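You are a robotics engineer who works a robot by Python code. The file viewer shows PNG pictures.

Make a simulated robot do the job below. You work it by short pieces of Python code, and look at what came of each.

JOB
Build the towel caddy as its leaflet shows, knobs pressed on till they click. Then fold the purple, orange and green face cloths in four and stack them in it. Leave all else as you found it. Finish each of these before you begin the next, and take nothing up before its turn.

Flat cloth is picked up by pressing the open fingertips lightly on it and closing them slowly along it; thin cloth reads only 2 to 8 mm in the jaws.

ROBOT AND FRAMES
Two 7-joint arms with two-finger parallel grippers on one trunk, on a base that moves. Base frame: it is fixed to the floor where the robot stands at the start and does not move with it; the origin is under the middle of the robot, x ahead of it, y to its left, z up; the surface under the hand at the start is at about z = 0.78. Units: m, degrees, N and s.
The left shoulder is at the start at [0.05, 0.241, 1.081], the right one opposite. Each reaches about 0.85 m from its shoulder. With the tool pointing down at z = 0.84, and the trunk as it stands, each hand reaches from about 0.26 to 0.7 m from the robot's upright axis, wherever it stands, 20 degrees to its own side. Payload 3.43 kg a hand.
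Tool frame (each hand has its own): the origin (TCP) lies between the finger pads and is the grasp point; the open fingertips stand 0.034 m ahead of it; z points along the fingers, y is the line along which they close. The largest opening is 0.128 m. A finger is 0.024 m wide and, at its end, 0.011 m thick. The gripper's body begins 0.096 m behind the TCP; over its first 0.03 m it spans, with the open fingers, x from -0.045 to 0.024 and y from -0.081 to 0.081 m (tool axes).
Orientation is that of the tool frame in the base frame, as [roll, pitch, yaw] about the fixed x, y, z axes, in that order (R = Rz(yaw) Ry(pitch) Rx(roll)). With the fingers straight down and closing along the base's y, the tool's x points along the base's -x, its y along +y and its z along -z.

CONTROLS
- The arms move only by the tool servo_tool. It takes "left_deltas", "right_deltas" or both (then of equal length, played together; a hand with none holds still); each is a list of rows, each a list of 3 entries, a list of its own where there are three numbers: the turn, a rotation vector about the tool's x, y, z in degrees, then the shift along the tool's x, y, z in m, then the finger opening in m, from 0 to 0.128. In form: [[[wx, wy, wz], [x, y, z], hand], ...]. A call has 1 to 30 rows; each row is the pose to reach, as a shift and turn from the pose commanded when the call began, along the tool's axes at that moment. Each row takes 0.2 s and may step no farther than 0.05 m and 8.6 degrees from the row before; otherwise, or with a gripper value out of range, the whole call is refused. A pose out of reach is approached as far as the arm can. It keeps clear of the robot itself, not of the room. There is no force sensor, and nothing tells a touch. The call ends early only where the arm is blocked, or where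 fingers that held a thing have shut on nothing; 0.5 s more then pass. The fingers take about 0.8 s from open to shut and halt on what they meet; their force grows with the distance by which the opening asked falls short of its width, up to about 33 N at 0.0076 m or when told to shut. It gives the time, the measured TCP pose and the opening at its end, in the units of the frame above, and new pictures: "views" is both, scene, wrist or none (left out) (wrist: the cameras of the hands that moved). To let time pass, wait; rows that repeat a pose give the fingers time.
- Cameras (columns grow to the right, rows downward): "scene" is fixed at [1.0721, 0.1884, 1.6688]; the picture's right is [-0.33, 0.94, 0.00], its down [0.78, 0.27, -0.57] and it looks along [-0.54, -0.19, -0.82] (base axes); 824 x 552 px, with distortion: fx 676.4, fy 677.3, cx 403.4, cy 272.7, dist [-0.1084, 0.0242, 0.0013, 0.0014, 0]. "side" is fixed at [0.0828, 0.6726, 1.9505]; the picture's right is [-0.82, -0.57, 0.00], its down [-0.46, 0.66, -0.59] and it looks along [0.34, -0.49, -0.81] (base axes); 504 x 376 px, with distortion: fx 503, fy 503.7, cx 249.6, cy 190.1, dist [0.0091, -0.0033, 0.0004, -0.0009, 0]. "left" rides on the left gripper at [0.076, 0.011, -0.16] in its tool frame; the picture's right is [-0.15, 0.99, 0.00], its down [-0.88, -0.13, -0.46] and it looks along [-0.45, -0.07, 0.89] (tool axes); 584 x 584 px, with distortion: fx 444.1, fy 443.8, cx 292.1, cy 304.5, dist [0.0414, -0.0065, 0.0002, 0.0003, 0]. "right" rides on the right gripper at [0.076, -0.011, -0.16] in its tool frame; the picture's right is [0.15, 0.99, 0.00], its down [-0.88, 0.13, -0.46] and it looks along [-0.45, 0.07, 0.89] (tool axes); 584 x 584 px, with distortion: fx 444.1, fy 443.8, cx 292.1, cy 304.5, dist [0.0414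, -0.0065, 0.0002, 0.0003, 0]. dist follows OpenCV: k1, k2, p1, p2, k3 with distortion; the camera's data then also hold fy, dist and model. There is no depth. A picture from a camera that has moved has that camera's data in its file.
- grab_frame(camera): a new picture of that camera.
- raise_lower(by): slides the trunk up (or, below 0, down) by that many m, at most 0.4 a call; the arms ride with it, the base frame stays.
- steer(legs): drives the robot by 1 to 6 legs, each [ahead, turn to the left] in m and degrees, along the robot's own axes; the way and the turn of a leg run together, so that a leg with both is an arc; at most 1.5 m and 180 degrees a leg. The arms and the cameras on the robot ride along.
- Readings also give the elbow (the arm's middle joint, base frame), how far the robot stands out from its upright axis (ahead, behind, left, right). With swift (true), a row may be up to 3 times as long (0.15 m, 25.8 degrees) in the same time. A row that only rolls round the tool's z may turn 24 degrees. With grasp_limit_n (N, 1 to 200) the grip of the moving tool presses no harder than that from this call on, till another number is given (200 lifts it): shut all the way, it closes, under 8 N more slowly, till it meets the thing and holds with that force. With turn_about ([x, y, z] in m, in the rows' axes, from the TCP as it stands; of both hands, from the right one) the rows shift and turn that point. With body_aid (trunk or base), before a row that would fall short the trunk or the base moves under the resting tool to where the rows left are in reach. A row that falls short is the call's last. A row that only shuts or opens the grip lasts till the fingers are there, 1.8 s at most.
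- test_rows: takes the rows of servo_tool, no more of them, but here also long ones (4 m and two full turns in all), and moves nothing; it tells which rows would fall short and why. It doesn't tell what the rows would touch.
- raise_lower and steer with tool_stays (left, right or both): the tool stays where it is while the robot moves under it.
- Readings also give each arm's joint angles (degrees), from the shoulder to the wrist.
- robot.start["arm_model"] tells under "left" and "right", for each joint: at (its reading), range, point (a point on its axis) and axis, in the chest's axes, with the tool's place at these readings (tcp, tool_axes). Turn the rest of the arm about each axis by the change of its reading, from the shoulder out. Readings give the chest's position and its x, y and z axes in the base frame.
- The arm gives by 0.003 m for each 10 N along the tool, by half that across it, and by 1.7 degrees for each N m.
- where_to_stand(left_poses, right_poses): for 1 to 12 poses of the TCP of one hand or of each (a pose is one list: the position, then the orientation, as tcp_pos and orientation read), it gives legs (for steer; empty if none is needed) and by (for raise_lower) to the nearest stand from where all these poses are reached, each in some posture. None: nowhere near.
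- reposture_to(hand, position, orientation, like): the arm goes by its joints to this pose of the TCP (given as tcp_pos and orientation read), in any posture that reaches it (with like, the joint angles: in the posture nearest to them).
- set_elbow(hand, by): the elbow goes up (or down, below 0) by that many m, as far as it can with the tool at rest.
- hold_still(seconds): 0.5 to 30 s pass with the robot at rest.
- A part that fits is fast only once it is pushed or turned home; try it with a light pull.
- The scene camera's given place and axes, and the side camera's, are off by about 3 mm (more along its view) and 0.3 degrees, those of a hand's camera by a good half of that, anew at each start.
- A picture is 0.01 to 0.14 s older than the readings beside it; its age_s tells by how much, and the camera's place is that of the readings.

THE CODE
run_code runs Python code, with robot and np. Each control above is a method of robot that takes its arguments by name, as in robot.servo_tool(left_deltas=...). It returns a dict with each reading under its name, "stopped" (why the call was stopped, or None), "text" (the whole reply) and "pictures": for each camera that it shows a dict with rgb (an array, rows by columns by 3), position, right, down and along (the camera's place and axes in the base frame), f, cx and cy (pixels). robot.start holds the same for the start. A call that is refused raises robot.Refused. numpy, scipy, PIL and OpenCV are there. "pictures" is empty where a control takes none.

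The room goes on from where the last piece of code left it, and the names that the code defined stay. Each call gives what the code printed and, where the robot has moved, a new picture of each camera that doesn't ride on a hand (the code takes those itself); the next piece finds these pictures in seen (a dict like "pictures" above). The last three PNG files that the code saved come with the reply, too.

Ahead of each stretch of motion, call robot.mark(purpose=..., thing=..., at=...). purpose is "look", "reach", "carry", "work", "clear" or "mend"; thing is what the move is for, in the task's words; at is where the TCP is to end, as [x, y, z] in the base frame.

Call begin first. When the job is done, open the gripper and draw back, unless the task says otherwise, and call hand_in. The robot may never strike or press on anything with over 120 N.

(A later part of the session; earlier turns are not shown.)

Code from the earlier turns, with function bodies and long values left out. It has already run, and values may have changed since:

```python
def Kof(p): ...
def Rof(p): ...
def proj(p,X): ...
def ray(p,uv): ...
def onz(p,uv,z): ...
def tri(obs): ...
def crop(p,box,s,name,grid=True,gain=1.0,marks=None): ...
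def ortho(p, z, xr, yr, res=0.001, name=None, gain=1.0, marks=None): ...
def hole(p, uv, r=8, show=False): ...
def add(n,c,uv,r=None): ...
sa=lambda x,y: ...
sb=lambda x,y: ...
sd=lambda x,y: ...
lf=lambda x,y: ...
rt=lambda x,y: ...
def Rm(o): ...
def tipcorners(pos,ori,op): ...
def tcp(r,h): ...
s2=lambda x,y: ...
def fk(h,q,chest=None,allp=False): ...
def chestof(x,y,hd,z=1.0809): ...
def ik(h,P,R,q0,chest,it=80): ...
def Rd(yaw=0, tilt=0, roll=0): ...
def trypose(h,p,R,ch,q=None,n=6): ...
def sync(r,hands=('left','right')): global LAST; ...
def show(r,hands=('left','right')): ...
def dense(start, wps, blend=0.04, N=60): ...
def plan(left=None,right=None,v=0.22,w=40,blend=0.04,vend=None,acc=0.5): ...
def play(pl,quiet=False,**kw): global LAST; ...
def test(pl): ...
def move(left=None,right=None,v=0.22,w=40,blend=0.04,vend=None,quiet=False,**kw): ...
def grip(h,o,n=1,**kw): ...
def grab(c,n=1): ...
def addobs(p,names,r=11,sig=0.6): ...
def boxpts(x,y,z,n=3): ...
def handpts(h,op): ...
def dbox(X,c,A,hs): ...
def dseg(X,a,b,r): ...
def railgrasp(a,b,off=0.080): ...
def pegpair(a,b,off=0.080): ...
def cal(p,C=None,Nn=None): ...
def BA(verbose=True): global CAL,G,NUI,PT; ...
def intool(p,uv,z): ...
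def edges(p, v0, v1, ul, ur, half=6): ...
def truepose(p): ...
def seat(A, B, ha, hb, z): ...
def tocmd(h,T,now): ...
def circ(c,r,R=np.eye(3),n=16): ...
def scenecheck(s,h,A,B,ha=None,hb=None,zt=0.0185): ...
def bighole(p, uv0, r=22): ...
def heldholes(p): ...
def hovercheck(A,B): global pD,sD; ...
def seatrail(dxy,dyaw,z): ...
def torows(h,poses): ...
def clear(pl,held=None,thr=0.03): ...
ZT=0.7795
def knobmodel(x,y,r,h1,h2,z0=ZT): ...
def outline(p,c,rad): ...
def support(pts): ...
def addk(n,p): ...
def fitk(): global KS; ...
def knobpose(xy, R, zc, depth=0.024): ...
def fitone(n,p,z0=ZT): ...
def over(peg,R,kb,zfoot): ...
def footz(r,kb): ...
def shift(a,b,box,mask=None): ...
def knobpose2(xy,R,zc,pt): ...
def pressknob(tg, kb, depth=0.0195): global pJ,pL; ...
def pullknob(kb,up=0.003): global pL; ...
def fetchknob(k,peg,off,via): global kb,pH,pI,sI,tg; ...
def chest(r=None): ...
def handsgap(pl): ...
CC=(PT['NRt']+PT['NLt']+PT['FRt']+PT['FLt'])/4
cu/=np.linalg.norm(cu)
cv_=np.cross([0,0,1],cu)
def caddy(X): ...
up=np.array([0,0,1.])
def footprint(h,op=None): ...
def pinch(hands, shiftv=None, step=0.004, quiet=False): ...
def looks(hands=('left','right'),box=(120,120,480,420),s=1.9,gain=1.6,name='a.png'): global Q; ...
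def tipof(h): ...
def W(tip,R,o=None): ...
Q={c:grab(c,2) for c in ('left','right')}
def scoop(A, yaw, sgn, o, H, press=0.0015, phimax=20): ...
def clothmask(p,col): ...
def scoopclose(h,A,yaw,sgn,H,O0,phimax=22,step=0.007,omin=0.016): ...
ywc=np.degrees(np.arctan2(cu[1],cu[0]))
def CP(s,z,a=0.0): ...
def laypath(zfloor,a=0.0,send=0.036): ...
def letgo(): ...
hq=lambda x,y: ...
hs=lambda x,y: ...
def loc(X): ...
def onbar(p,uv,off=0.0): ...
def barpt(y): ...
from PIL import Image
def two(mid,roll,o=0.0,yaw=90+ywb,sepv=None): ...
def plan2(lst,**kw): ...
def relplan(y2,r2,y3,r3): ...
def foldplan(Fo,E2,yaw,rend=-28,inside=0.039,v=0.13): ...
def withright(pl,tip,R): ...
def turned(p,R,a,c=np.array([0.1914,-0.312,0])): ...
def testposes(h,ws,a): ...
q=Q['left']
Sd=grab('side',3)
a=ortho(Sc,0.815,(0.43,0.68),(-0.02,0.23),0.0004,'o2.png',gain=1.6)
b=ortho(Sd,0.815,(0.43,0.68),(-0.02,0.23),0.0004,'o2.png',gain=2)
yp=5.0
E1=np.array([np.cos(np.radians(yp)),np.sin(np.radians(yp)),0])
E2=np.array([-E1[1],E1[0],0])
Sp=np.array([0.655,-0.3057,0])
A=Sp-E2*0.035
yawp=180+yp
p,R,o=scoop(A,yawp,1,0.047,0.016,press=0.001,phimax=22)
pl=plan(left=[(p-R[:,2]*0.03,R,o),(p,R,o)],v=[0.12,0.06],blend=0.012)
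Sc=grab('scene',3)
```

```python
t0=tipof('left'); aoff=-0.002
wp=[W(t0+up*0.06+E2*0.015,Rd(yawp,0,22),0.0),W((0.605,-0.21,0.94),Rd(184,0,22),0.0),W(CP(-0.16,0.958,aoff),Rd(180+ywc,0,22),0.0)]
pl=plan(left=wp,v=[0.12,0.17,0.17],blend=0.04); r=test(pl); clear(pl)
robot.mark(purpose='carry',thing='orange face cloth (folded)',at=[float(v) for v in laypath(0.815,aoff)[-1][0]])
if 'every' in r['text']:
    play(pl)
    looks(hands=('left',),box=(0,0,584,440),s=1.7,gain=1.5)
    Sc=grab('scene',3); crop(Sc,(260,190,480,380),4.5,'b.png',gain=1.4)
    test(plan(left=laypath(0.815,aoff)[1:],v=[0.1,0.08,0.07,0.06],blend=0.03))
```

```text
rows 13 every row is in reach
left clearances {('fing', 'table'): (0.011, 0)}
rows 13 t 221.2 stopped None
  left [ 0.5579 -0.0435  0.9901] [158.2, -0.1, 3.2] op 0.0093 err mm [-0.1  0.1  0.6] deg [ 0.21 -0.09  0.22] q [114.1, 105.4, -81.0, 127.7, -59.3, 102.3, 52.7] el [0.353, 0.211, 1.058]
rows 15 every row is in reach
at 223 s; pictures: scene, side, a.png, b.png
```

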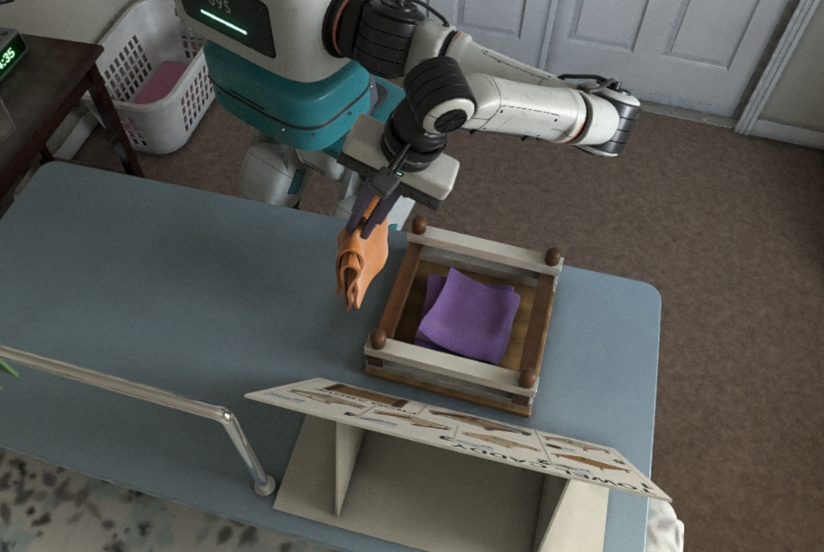

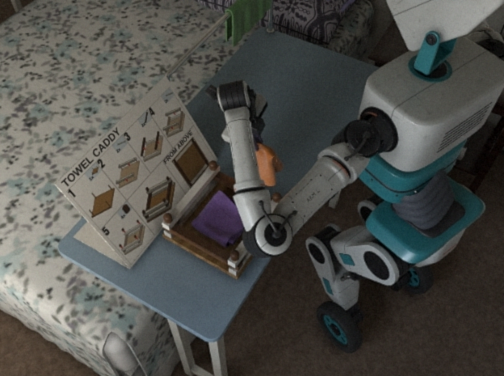

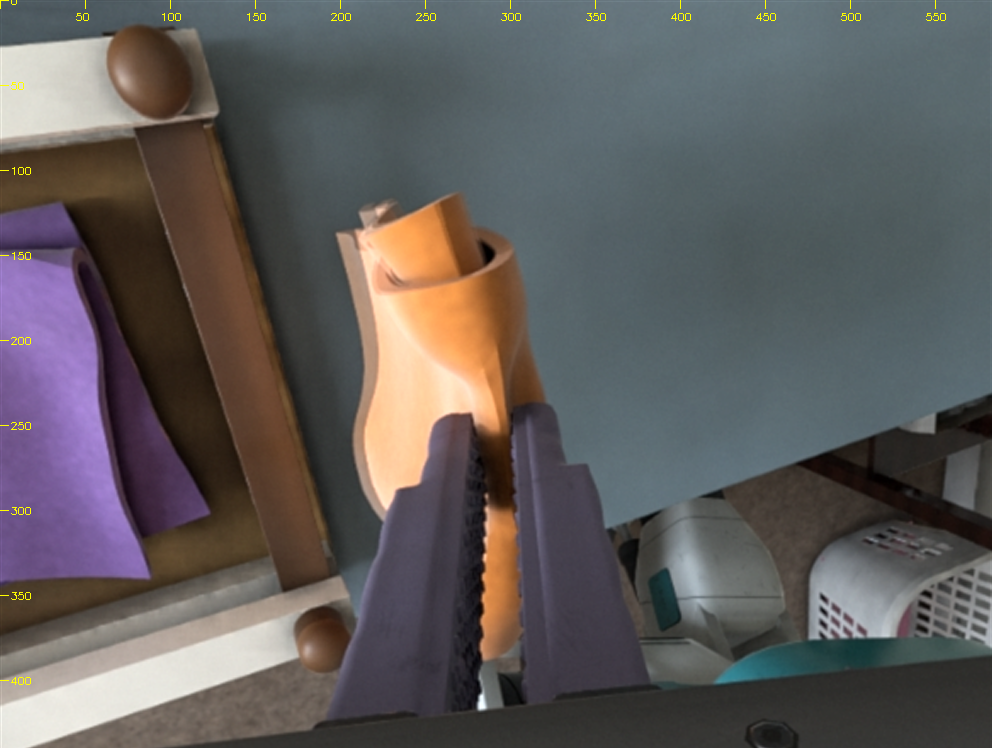

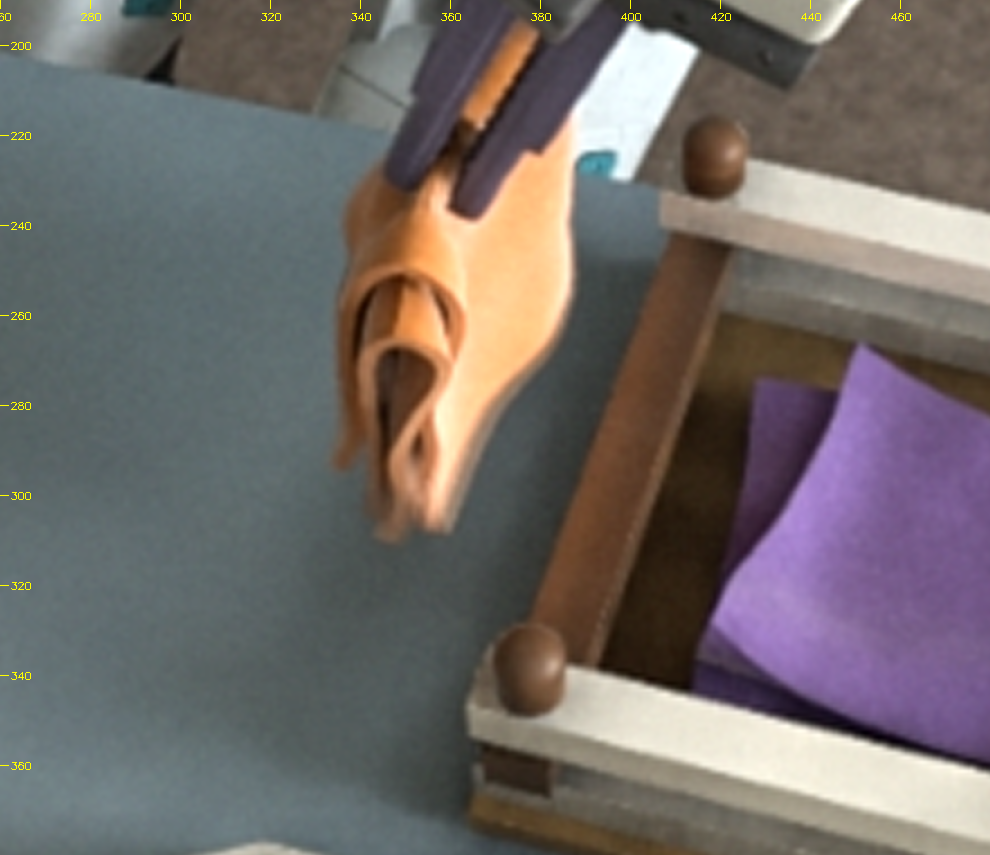

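```python
pl=plan(left=laypath(0.815,aoff),v=[0.1,0.1,0.08,0.07,0.06],blend=0.03); r=test(pl); clear(pl)
if 'every' in r['text']:
    play(pl)
    looks(hands=('left',),box=(60,0,584,440),s=1.8,gain=1.7)
    Sc=grab('scene',3); crop(Sc,(350,200,580,400),4.3,'b.png',gain=1.5)
```

```text
rows 15 every row is in reach
left clearances {}
rows 15 t 226.3 stopped None
  left [0.5472 0.1485 0.8705] [164.0, 0.0, 3.0] op 0.0093 err mm [-0.7 -0.3  0.8] deg [-0.   -0.    0.02] q [99.9, 124.9, -90.8, 109.1, -76.9, 96.9, 7.5] el [0.247, 0.205, 1.053]
at 226 s; pictures: scene, side, a.png, b.png
```

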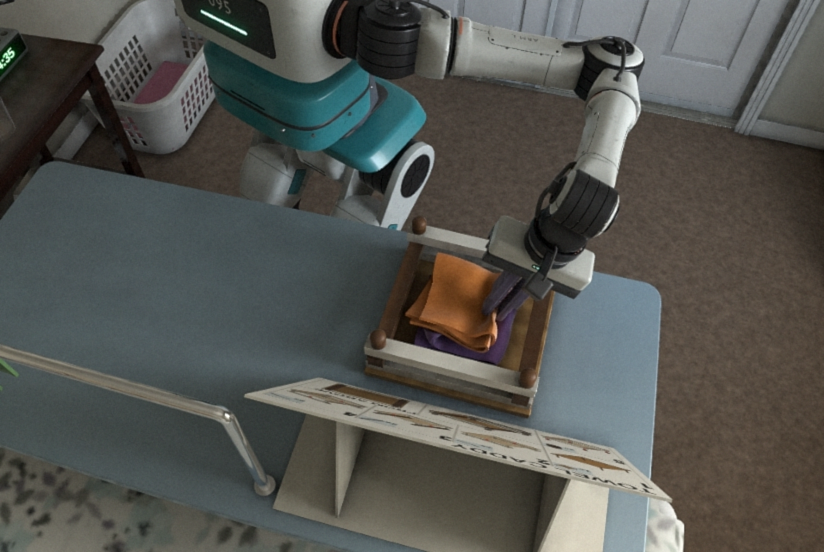

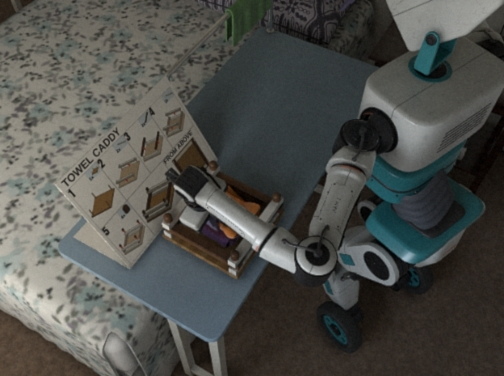

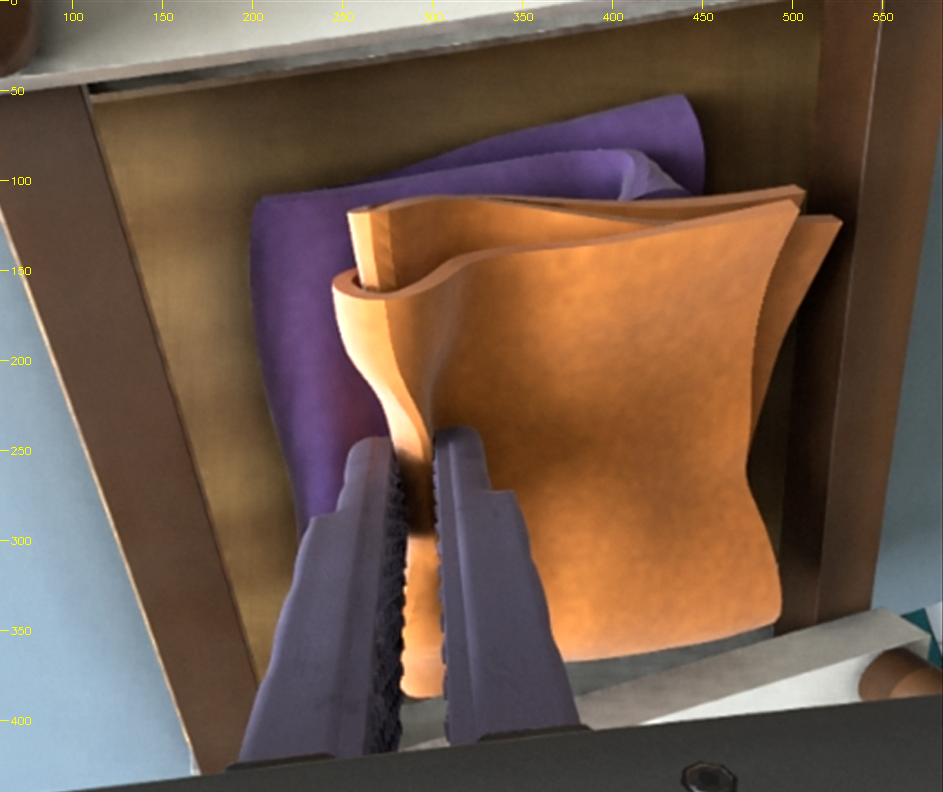

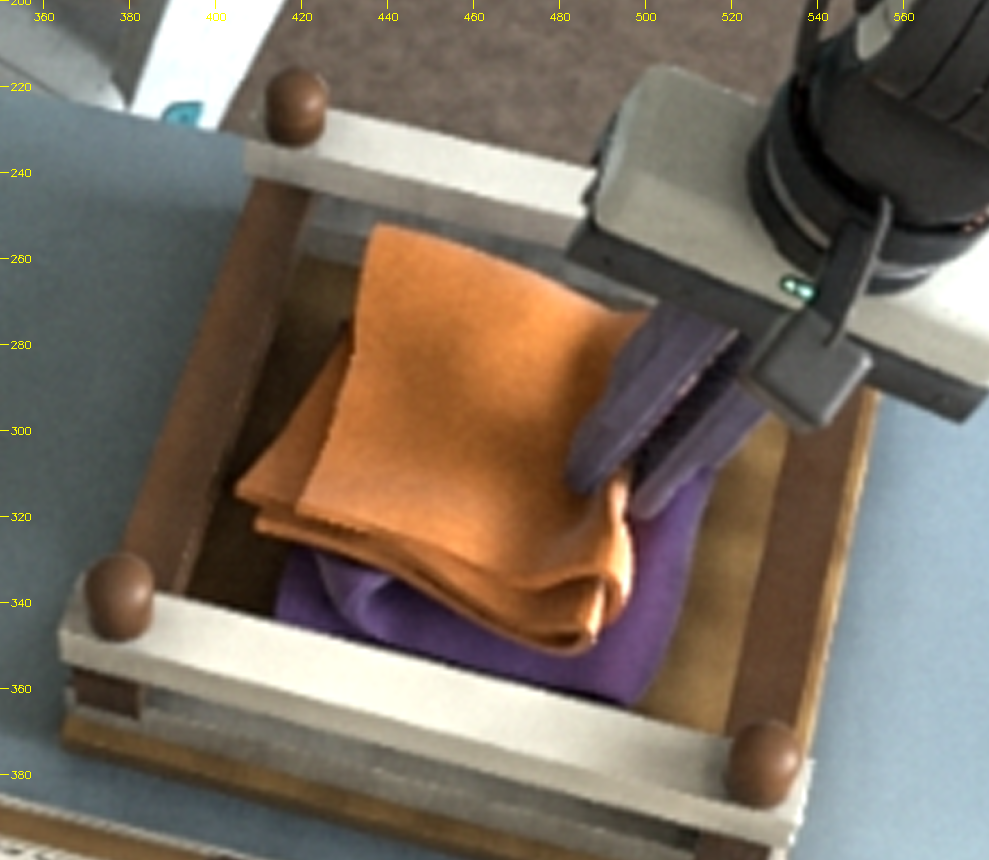

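```python
q=Q['left']; Sd=grab('side',3)
def rel(P): return np.round([(P-CC)@cv_,(P-CC)@cu,P[2]],4)
for n,a,b in (('top corner',(503,114),(419.5,318.5)),('2nd corner',(527,122),(404.5,314)),('base corner',(505,106),(409,322.5)),('near right top',(492,340),(438,252.5)),('purple bump',(413,85),(436,340))):
    P,e=tri([(q,a),(Sc,b)]); print(n,rel(P),e)
crop(q,(330,30,560,200),4.4,'a.png',gain=2.0)
crop(Sc,(395,290,485,370),11,'b.png',gain=2.2)
crop(Sd,(160,160,290,285),7,'c.png',gain=2.2)
```

```text
top corner [-0.0569  0.0484  0.8554] [0.003, 0.003]
2nd corner [-0.0808  0.0402  0.8424] [0.0024, 0.0024]
base corner [-0.072   0.0486  0.8375] [0.003, 0.003]
near right top [-0.0583 -0.0627  0.8602] [0.0002, 0.0002]
purple bump [-0.0288  0.0636  0.8331] [0.0028, 0.0028]
at 226 s; pictures: a.png, b.png, c.png
```

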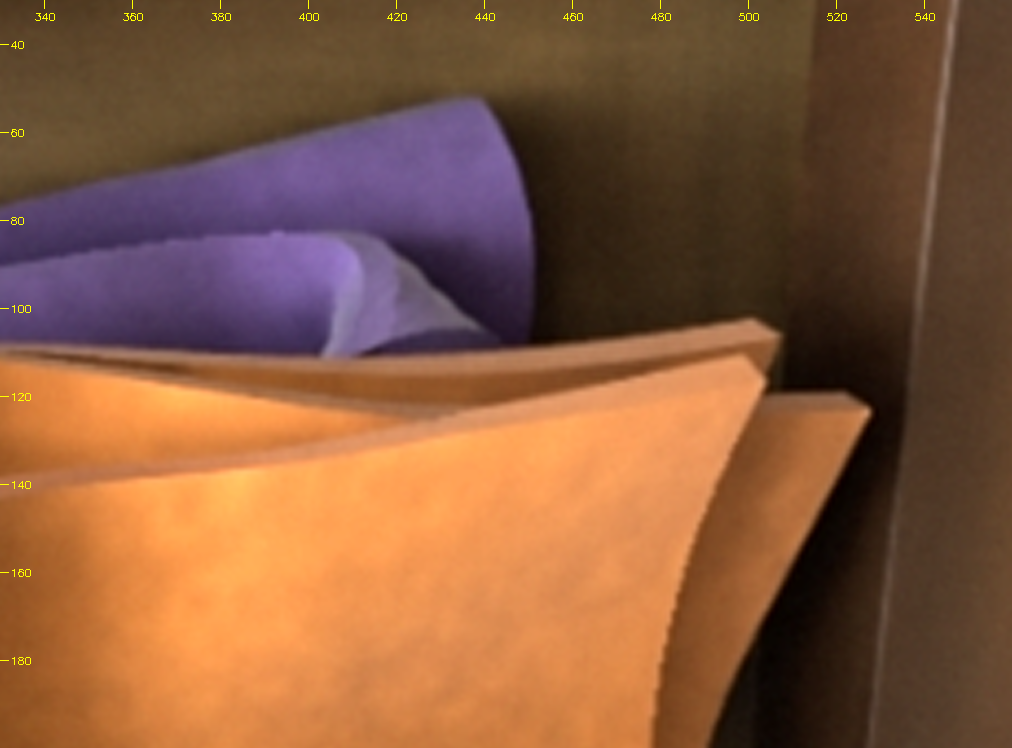

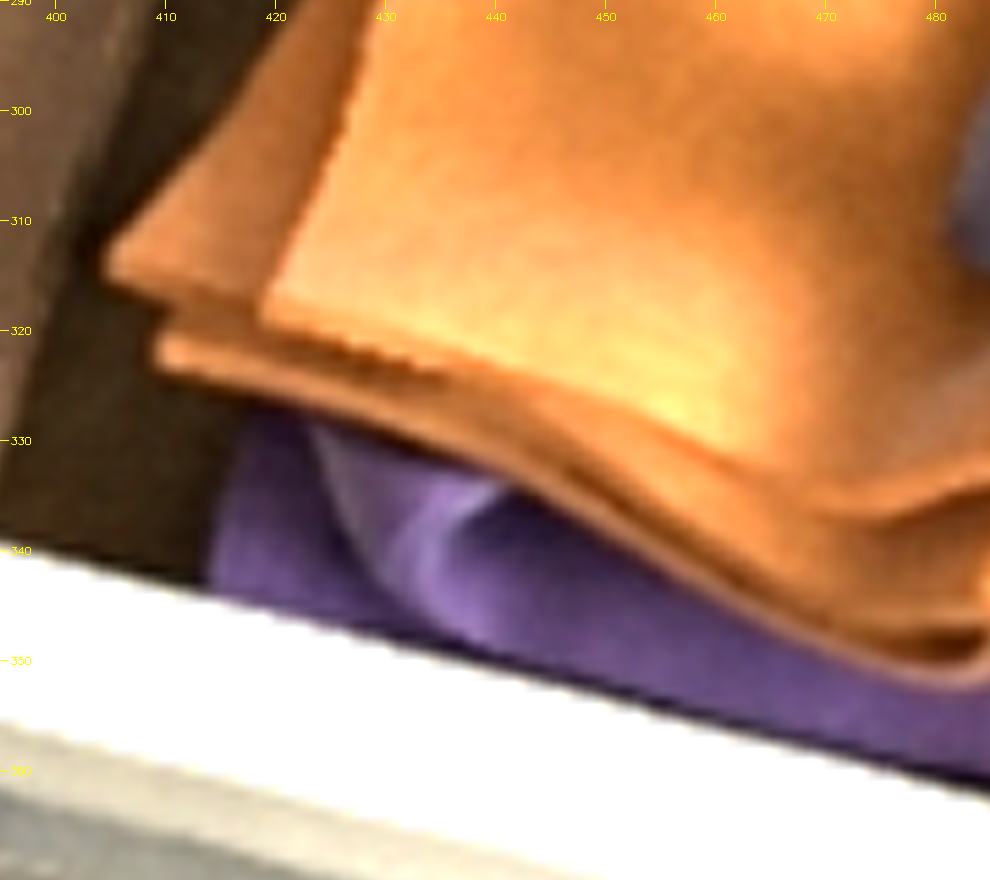

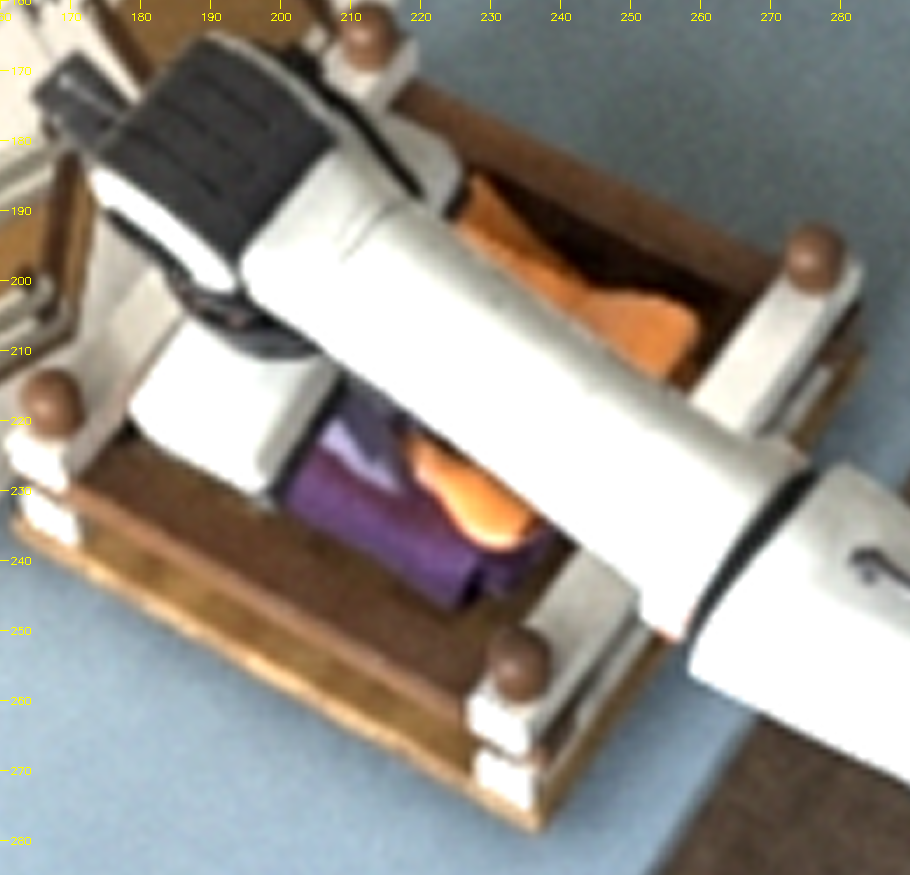

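```python
Rc=lambda r: Rd(180+ywc,0,r)
def laypath2(zfloor,sg,a=0.0,send=0.036):
    dz=zfloor-0.815
    return [W(CP(-0.14*sg,0.94,a),Rc(22*sg)),W(CP(-0.085*sg,0.902+dz*0.4,a),Rc(24*sg)),W(CP(-0.025*sg,0.887+dz*0.7,a),Rc(24*sg)),W(CP(0.016*sg,0.866+dz,a),Rc(22*sg)),W(CP(send*sg,zfloor+0.022,a),Rc(18*sg))]
wp=[W(CP(0.017,0.843,aoff),Rc(16)),W(CP(-0.012,0.878,aoff),Rc(14)),W(CP(-0.048,0.93,aoff),Rc(8)),W(CP(-0.035,0.985,aoff),Rc(0)),W(CP(0.10,0.985,aoff),Rc(-14)),W(CP(0.16,0.96,aoff),Rc(-22))]
test(plan(left=wp+laypath2(0.815,-1,aoff),v=0.15,blend=0.02))
pl=plan(left=wp,v=[0.05,0.07,0.09,0.12,0.15,0.12],blend=0.02); r=test(pl); clear(pl)
if 'every' in r['text']:
    robot.mark(purpose='mend',thing='orange face cloth (lift it off the purple one\'s curled edge)',at=[float(v) for v in wp[-1][0]])
    play(pl)
    looks(hands=('left',),box=(60,0,584,440),s=1.8,gain=1.7)
    Sc=grab('scene',3); crop(Sc,(350,200,620,420),3.8,'b.png',gain=1.5)
```

```text
rows 21 every row is in reach
rows 19 every row is in reach
left clearances {}
rows 19 t 230.5 stopped None
  left [0.5423 0.2507 0.9917] [-158.3, 0.1, 3.1] op 0.0093 err mm [-0.3  0.2  0.2] deg [-0.3   0.08  0.12] q [54.4, 131.5, -52.2, 112.4, -86.8, 93.5, 9.3] el [0.247, 0.181, 1.204]
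at 232 s; pictures: scene, side, a.png, b.png
```

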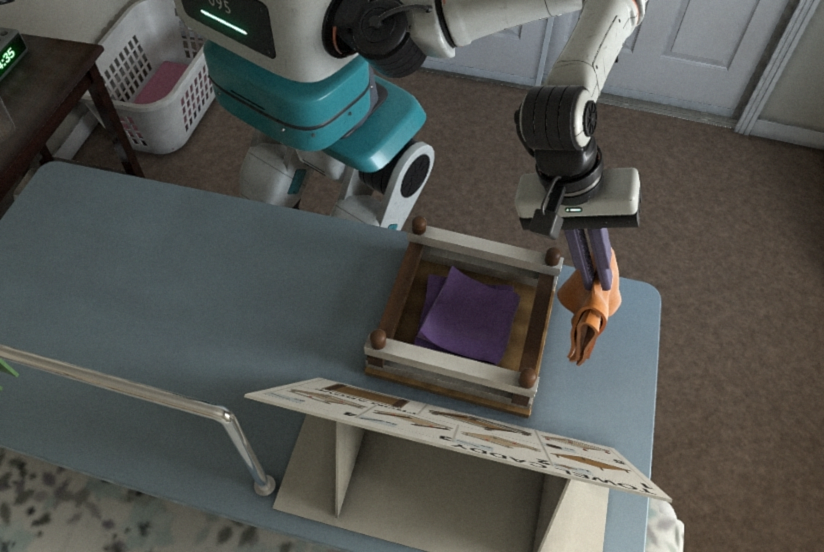

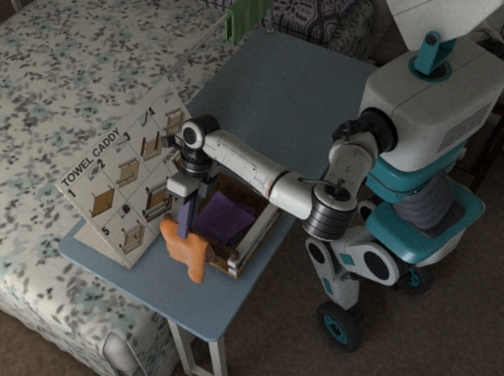

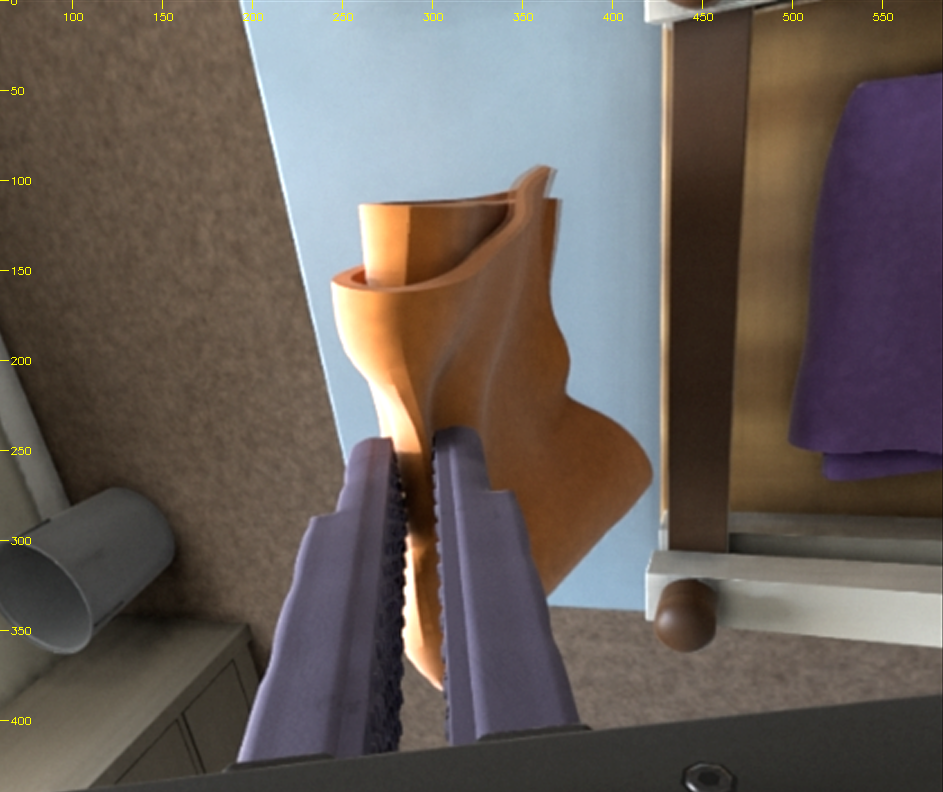

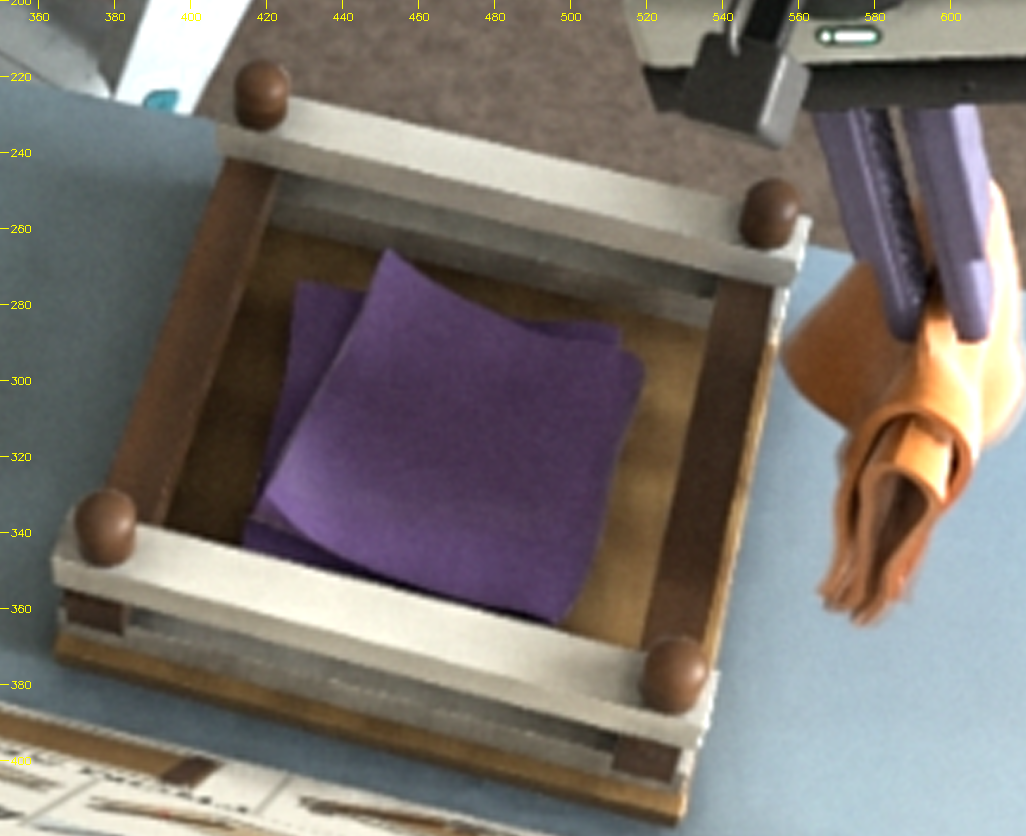

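```python
q=Q['left']; Sd=grab('side',3)
P,e=tri([(q,(422,265)),(Sc,(556,293))]); print(rel(P),e)
P,e=tri([(q,(362,92)),(Sc,(578,364))]); print(rel(P),e)
print(rel(tipof('left')))
crop(Sd,(140,190,250,300),8,'c.png',gain=1.6)
```

```text
[ 0.1215 -0.0626  0.8269] [0.0032, 0.0032]
[0.1611 0.0559 0.8398] [0.0101, 0.0101]
[ 0.16  -0.002  0.96 ]
at 233 s; pictures: c.png
```

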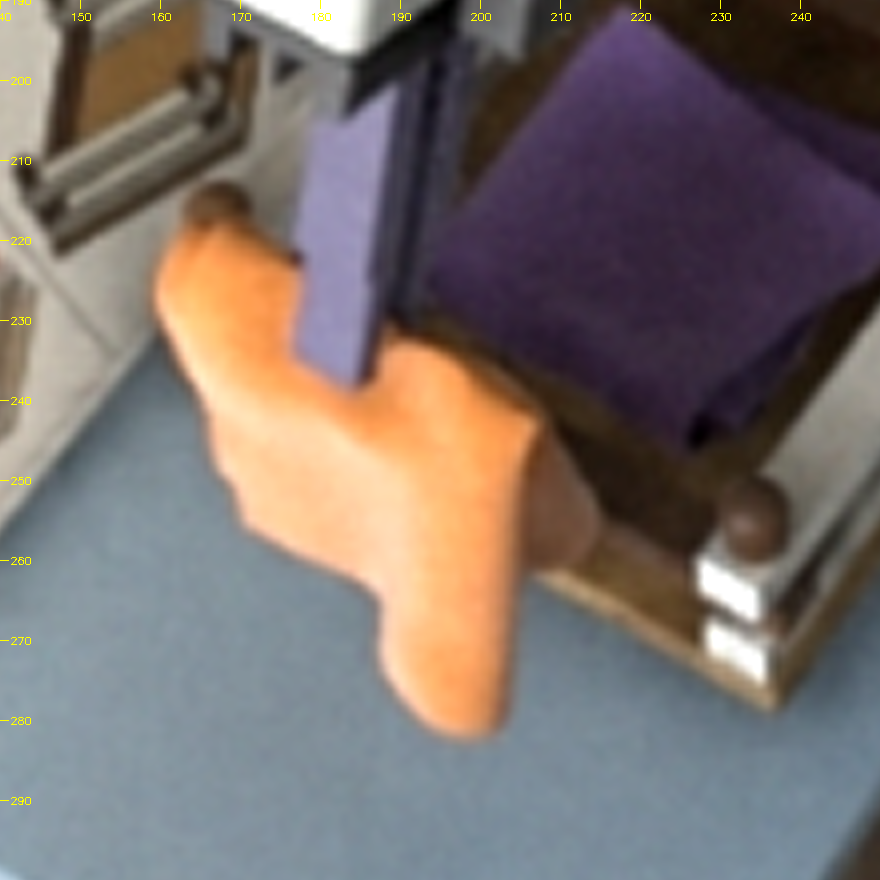

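```python
lp=laypath2(0.815,-1,aoff+0.002); lp[0]=W(CP(0.152,0.937,aoff+0.002),Rc(-22))
pl=plan(left=lp,v=[0.1,0.1,0.08,0.07,0.06],blend=0.02); r=test(pl); clear(pl)
if 'every' in r['text']:
    robot.mark(purpose='carry',thing='orange face cloth (folded)',at=[float(v) for v in lp[-1][0]])
    play(pl)
    looks(hands=('left',),box=(0,0,524,440),s=1.8,gain=1.8)
    Sc=grab('scene',3); crop(Sc,(350,200,580,400),4.3,'b.png',gain=1.7)
    Sd=grab('side',3); crop(Sd,(160,160,290,285),7,'c.png',gain=2.0)
```

```text
rows 15 every row is in reach
left clearances {}
rows 15 t 236.9 stopped None
  left [0.5544 0.0572 0.8696] [-161.9, -0.1, 3.0] op 0.0093 err mm [-0.3  0.1  0.3] deg [ 0.11 -0.09  0.02] q [43.2, 109.2, -47.5, 137.8, -93.0, 92.8, 55.5] el [0.36, 0.202, 1.154]
at 237 s; pictures: scene, side, a.png, b.png, c.png
```

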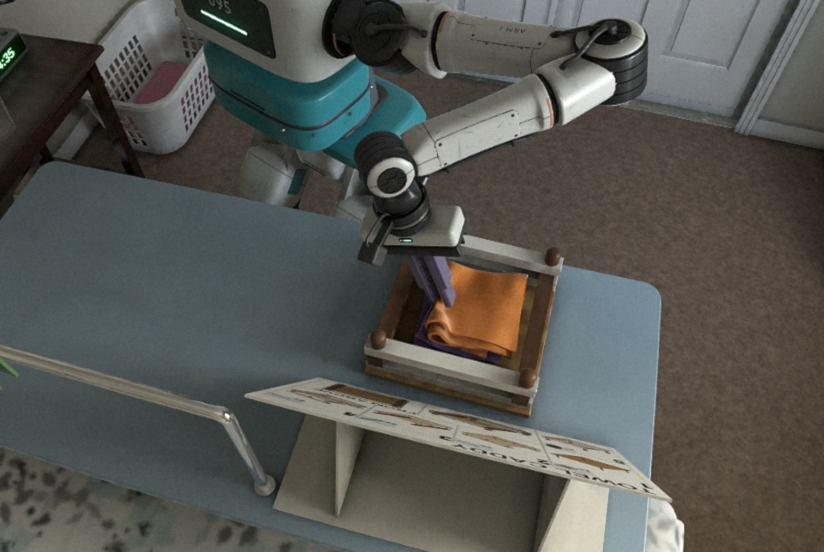

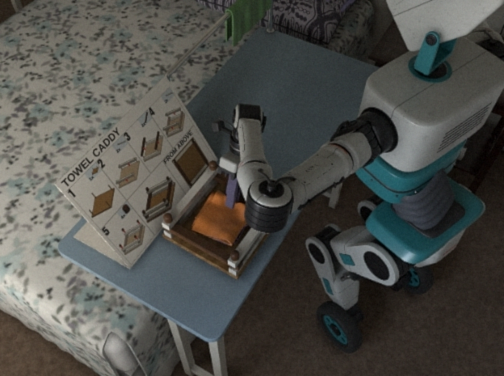

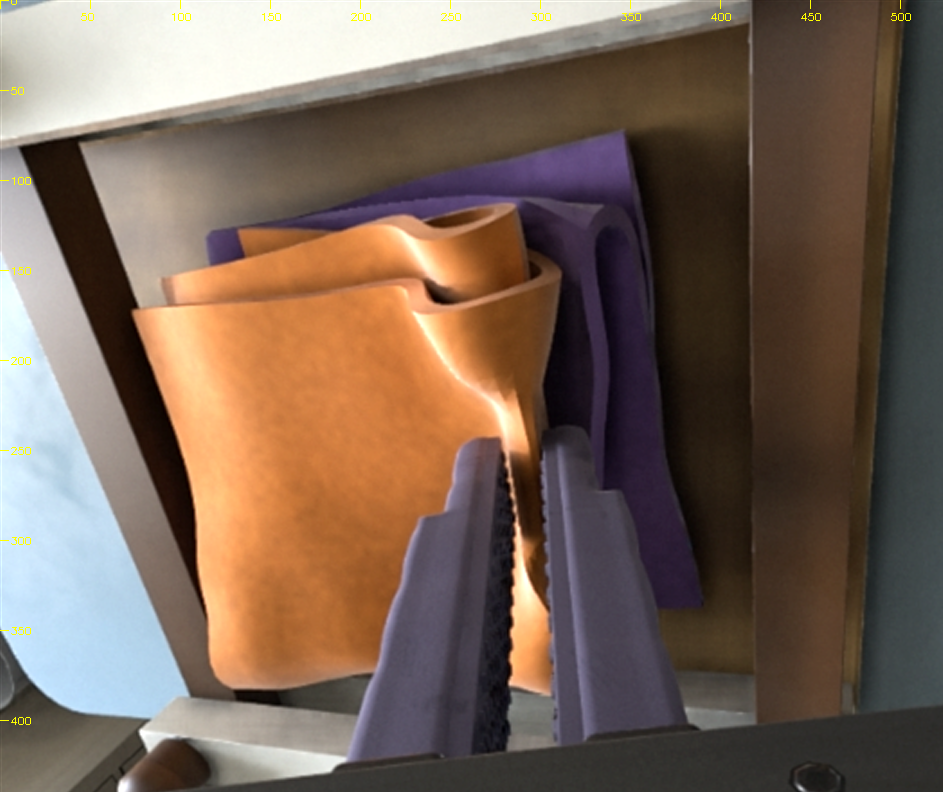

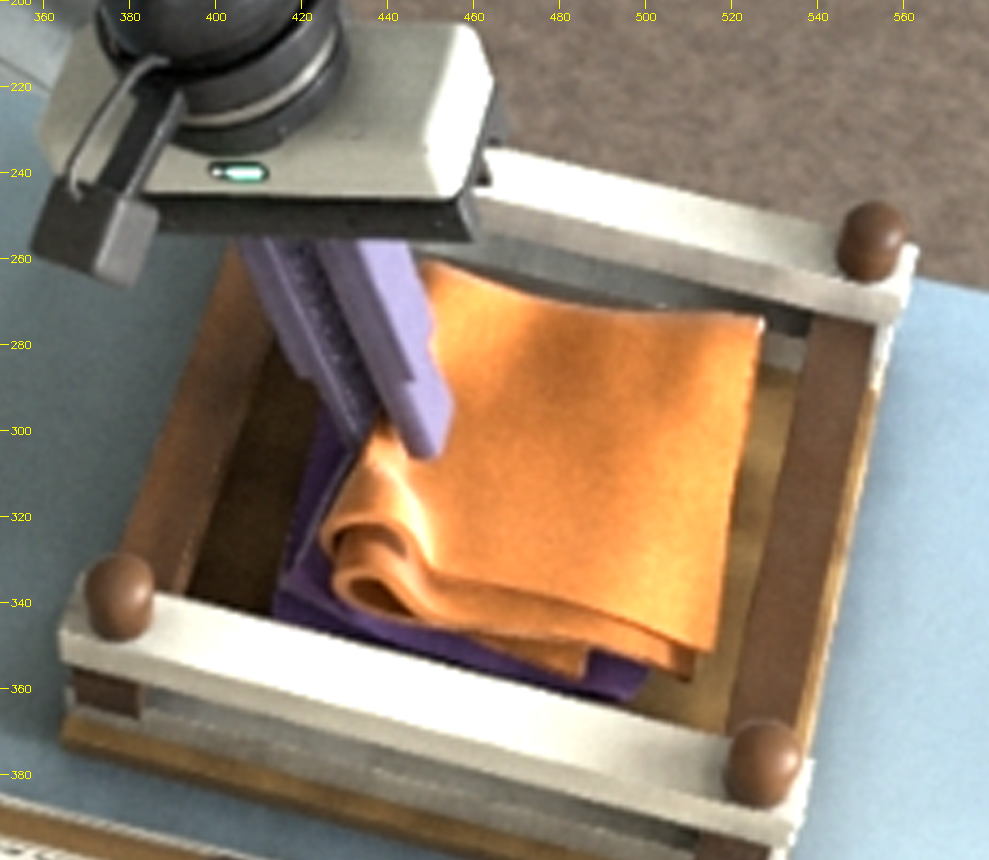

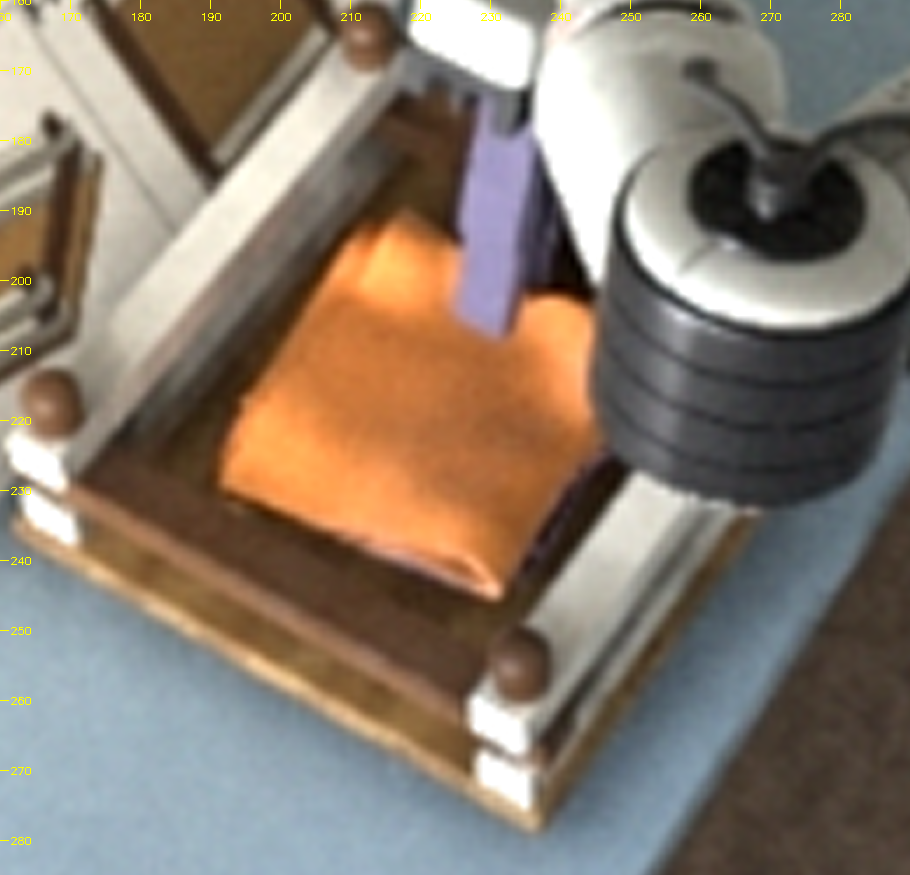

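```python
q=Q['left']
for n,a,b in (('top corner',(73.5,171.5),(515.5,351)),('2nd corner',(89,154),(510.5,358)),('bottom corner',(132,127),(485,357)),('near left top',(122,377),(527,274)),('spine far',(311,152),(425,325))):
    P,e=tri([(q,a),(Sc,b)]); print(n,rel(P),e)
print(rel(np.ravel(onz(q,(346,72),0.80))), rel(np.ravel(onz(q,(390,337),0.80))))
```

```text
top corner [0.0845 0.047  0.823 ] [0.0003, 0.0003]
2nd corner [0.0802 0.0538 0.8124] [0.0001, 0.0001]
bottom corner [0.045  0.0644 0.8164] [0.0002, 0.0002]
near left top [ 0.0762 -0.0672  0.8513] [0.0006, 0.0006]
spine far [-0.0491  0.0457  0.8297] [0.001, 0.001]
[-0.061   0.0734  0.8   ] [-0.0741 -0.0633  0.8   ]
at 237 s; pictures: none, as the robot has not moved
```

```python
R0=lambda r,y=0: Rd(ywc+y,0,r)
a2=0.002
up1=[W(CP(-0.012,0.878,a2),Rc(-14)),W(CP(0.035,0.935,a2),Rc(-6)),W(CP(0.045,1.005,a2),Rd(165,0,0)),W(CP(0.09,1.012,a2),Rd(100,0,0)),W(CP(0.15,1.0,a2),Rd(35,0,8)),W(CP(0.165,0.955,a2),R0(20,4))]
lay=[W(CP(0.152,0.937,a2),R0(22,2)),W(CP(0.085,0.902,a2),R0(24)),W(CP(0.025,0.887,a2),R0(24)),W(CP(-0.016,0.866,a2),R0(23)),W(CP(-0.038,0.837,a2),R0(22))]
pl=plan(left=up1+lay,v=0.15,blend=0.02); test(pl); clear(pl)
```

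```text
rows 36 every row is in reach
left clearances {}
at 237 s; pictures: scene, side
```

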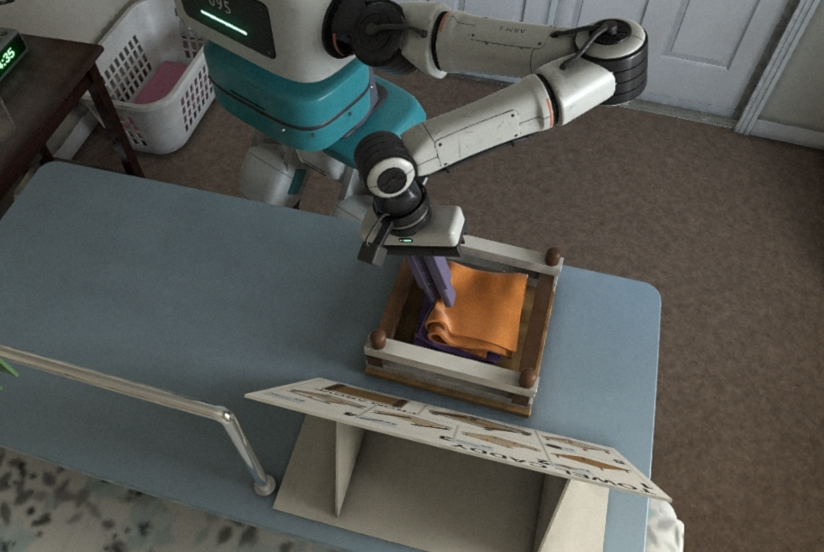

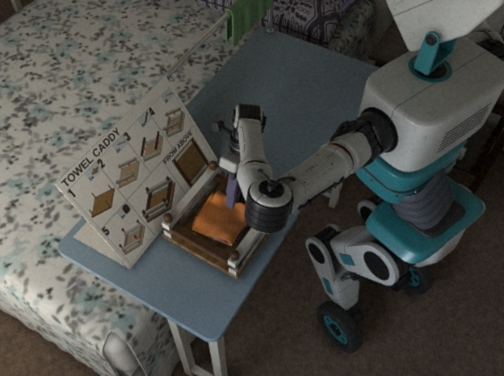

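```python
pl=plan(left=up1,v=[0.07,0.09,0.12,0.15,0.15,0.12],blend=0.02); r=test(pl)
if 'every' in r['text']:
    robot.mark(purpose='mend',thing='orange face cloth (turn it so its layers lie even)',at=[float(v) for v in up1[-1][0]])
    play(pl)
    looks(hands=('left',),box=(0,0,584,440),s=1.7,gain=1.6)
    Sc=grab('scene',3); crop(Sc,(400,200,670,420),3.8,'b.png',gain=1.5)
    test(plan(left=lay,v=0.08,blend=0.02))
```

```text
rows 32 every row is in reach
rows 32 t 244.0 stopped None
  left [0.5475 0.2564 0.9874] [159.9, 0.1, -173.0] op 0.0075 err mm [ 0.4 -0.5  0.5] deg [ 0.11 -0.09  0.02] q [52.3, 130.4, -52.1, 109.0, -85.3, 93.0, -168.7] el [0.256, 0.182, 1.206]
rows 16 every row is in reach
at 246 s; pictures: scene, side, a.png, b.png
```

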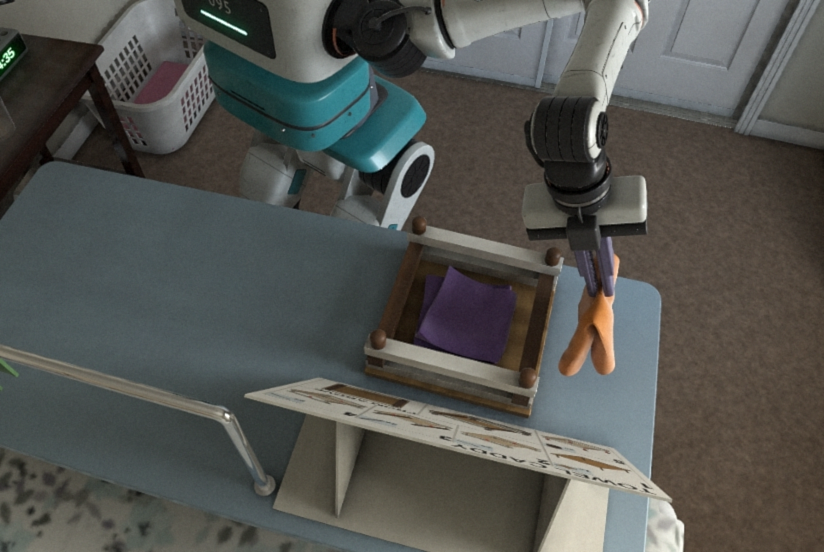

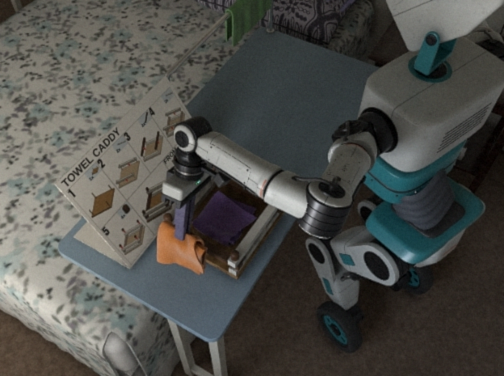

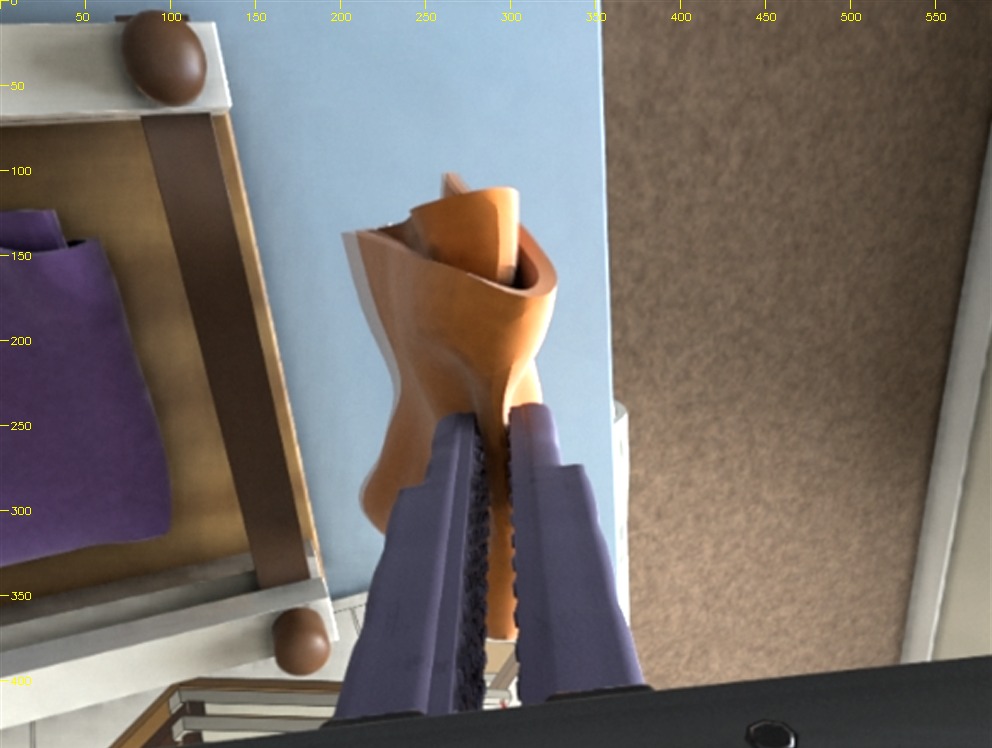

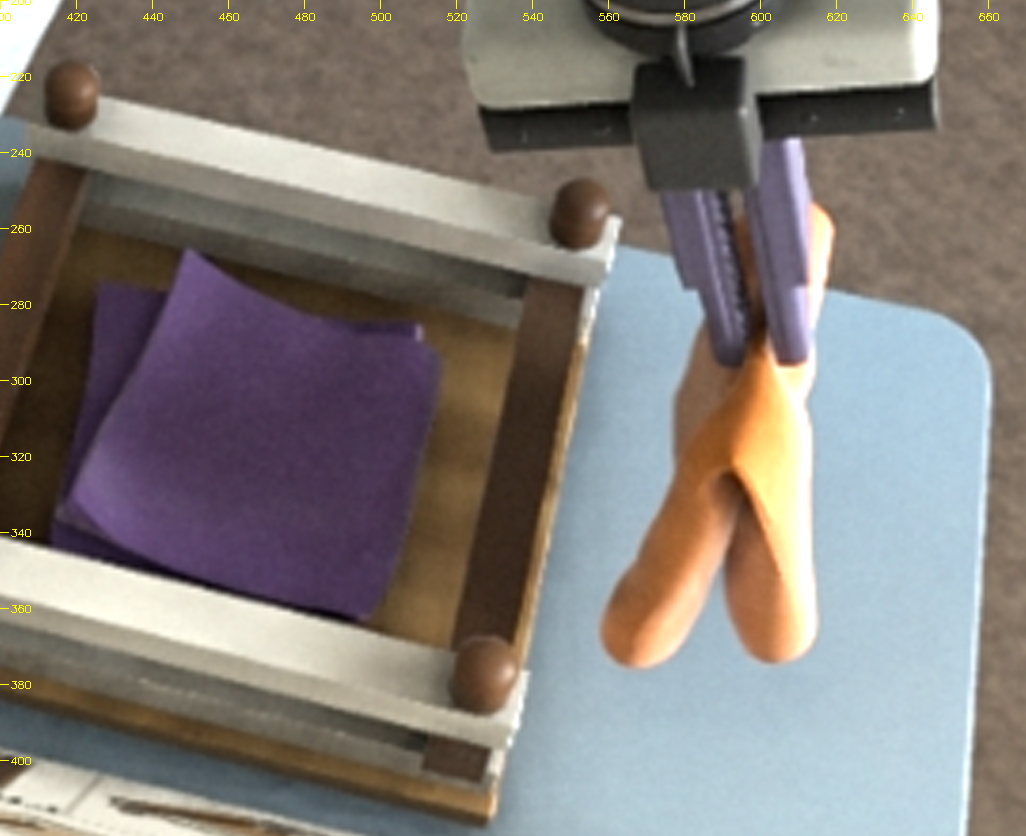

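```python
pl=plan(left=lay,v=[0.1,0.1,0.08,0.07,0.06],blend=0.02)
robot.mark(purpose='carry',thing='orange face cloth (folded)',at=[float(v) for v in lay[-1][0]])
play(pl)
looks(hands=('left',),box=(60,0,584,440),s=1.8,gain=1.8)
Sc=grab('scene',3); crop(Sc,(350,200,580,400),4.3,'b.png',gain=1.7)
Sd=grab('side',3); crop(Sd,(160,160,290,285),7,'c.png',gain=2.0)
```

```text
rows 16 t 249.1 stopped None
  left [0.5565 0.0531 0.8685] [157.8, 0.0, -176.8] op 0.0075 err mm [-0.4  0.1 -0. ] deg [0.2  0.01 0.22] q [38.5, 104.1, -42.6, 138.3, -96.1, 99.0, -119.7] el [0.384, 0.201, 1.139]
at 249 s; pictures: scene, side, a.png, b.png, c.png
```

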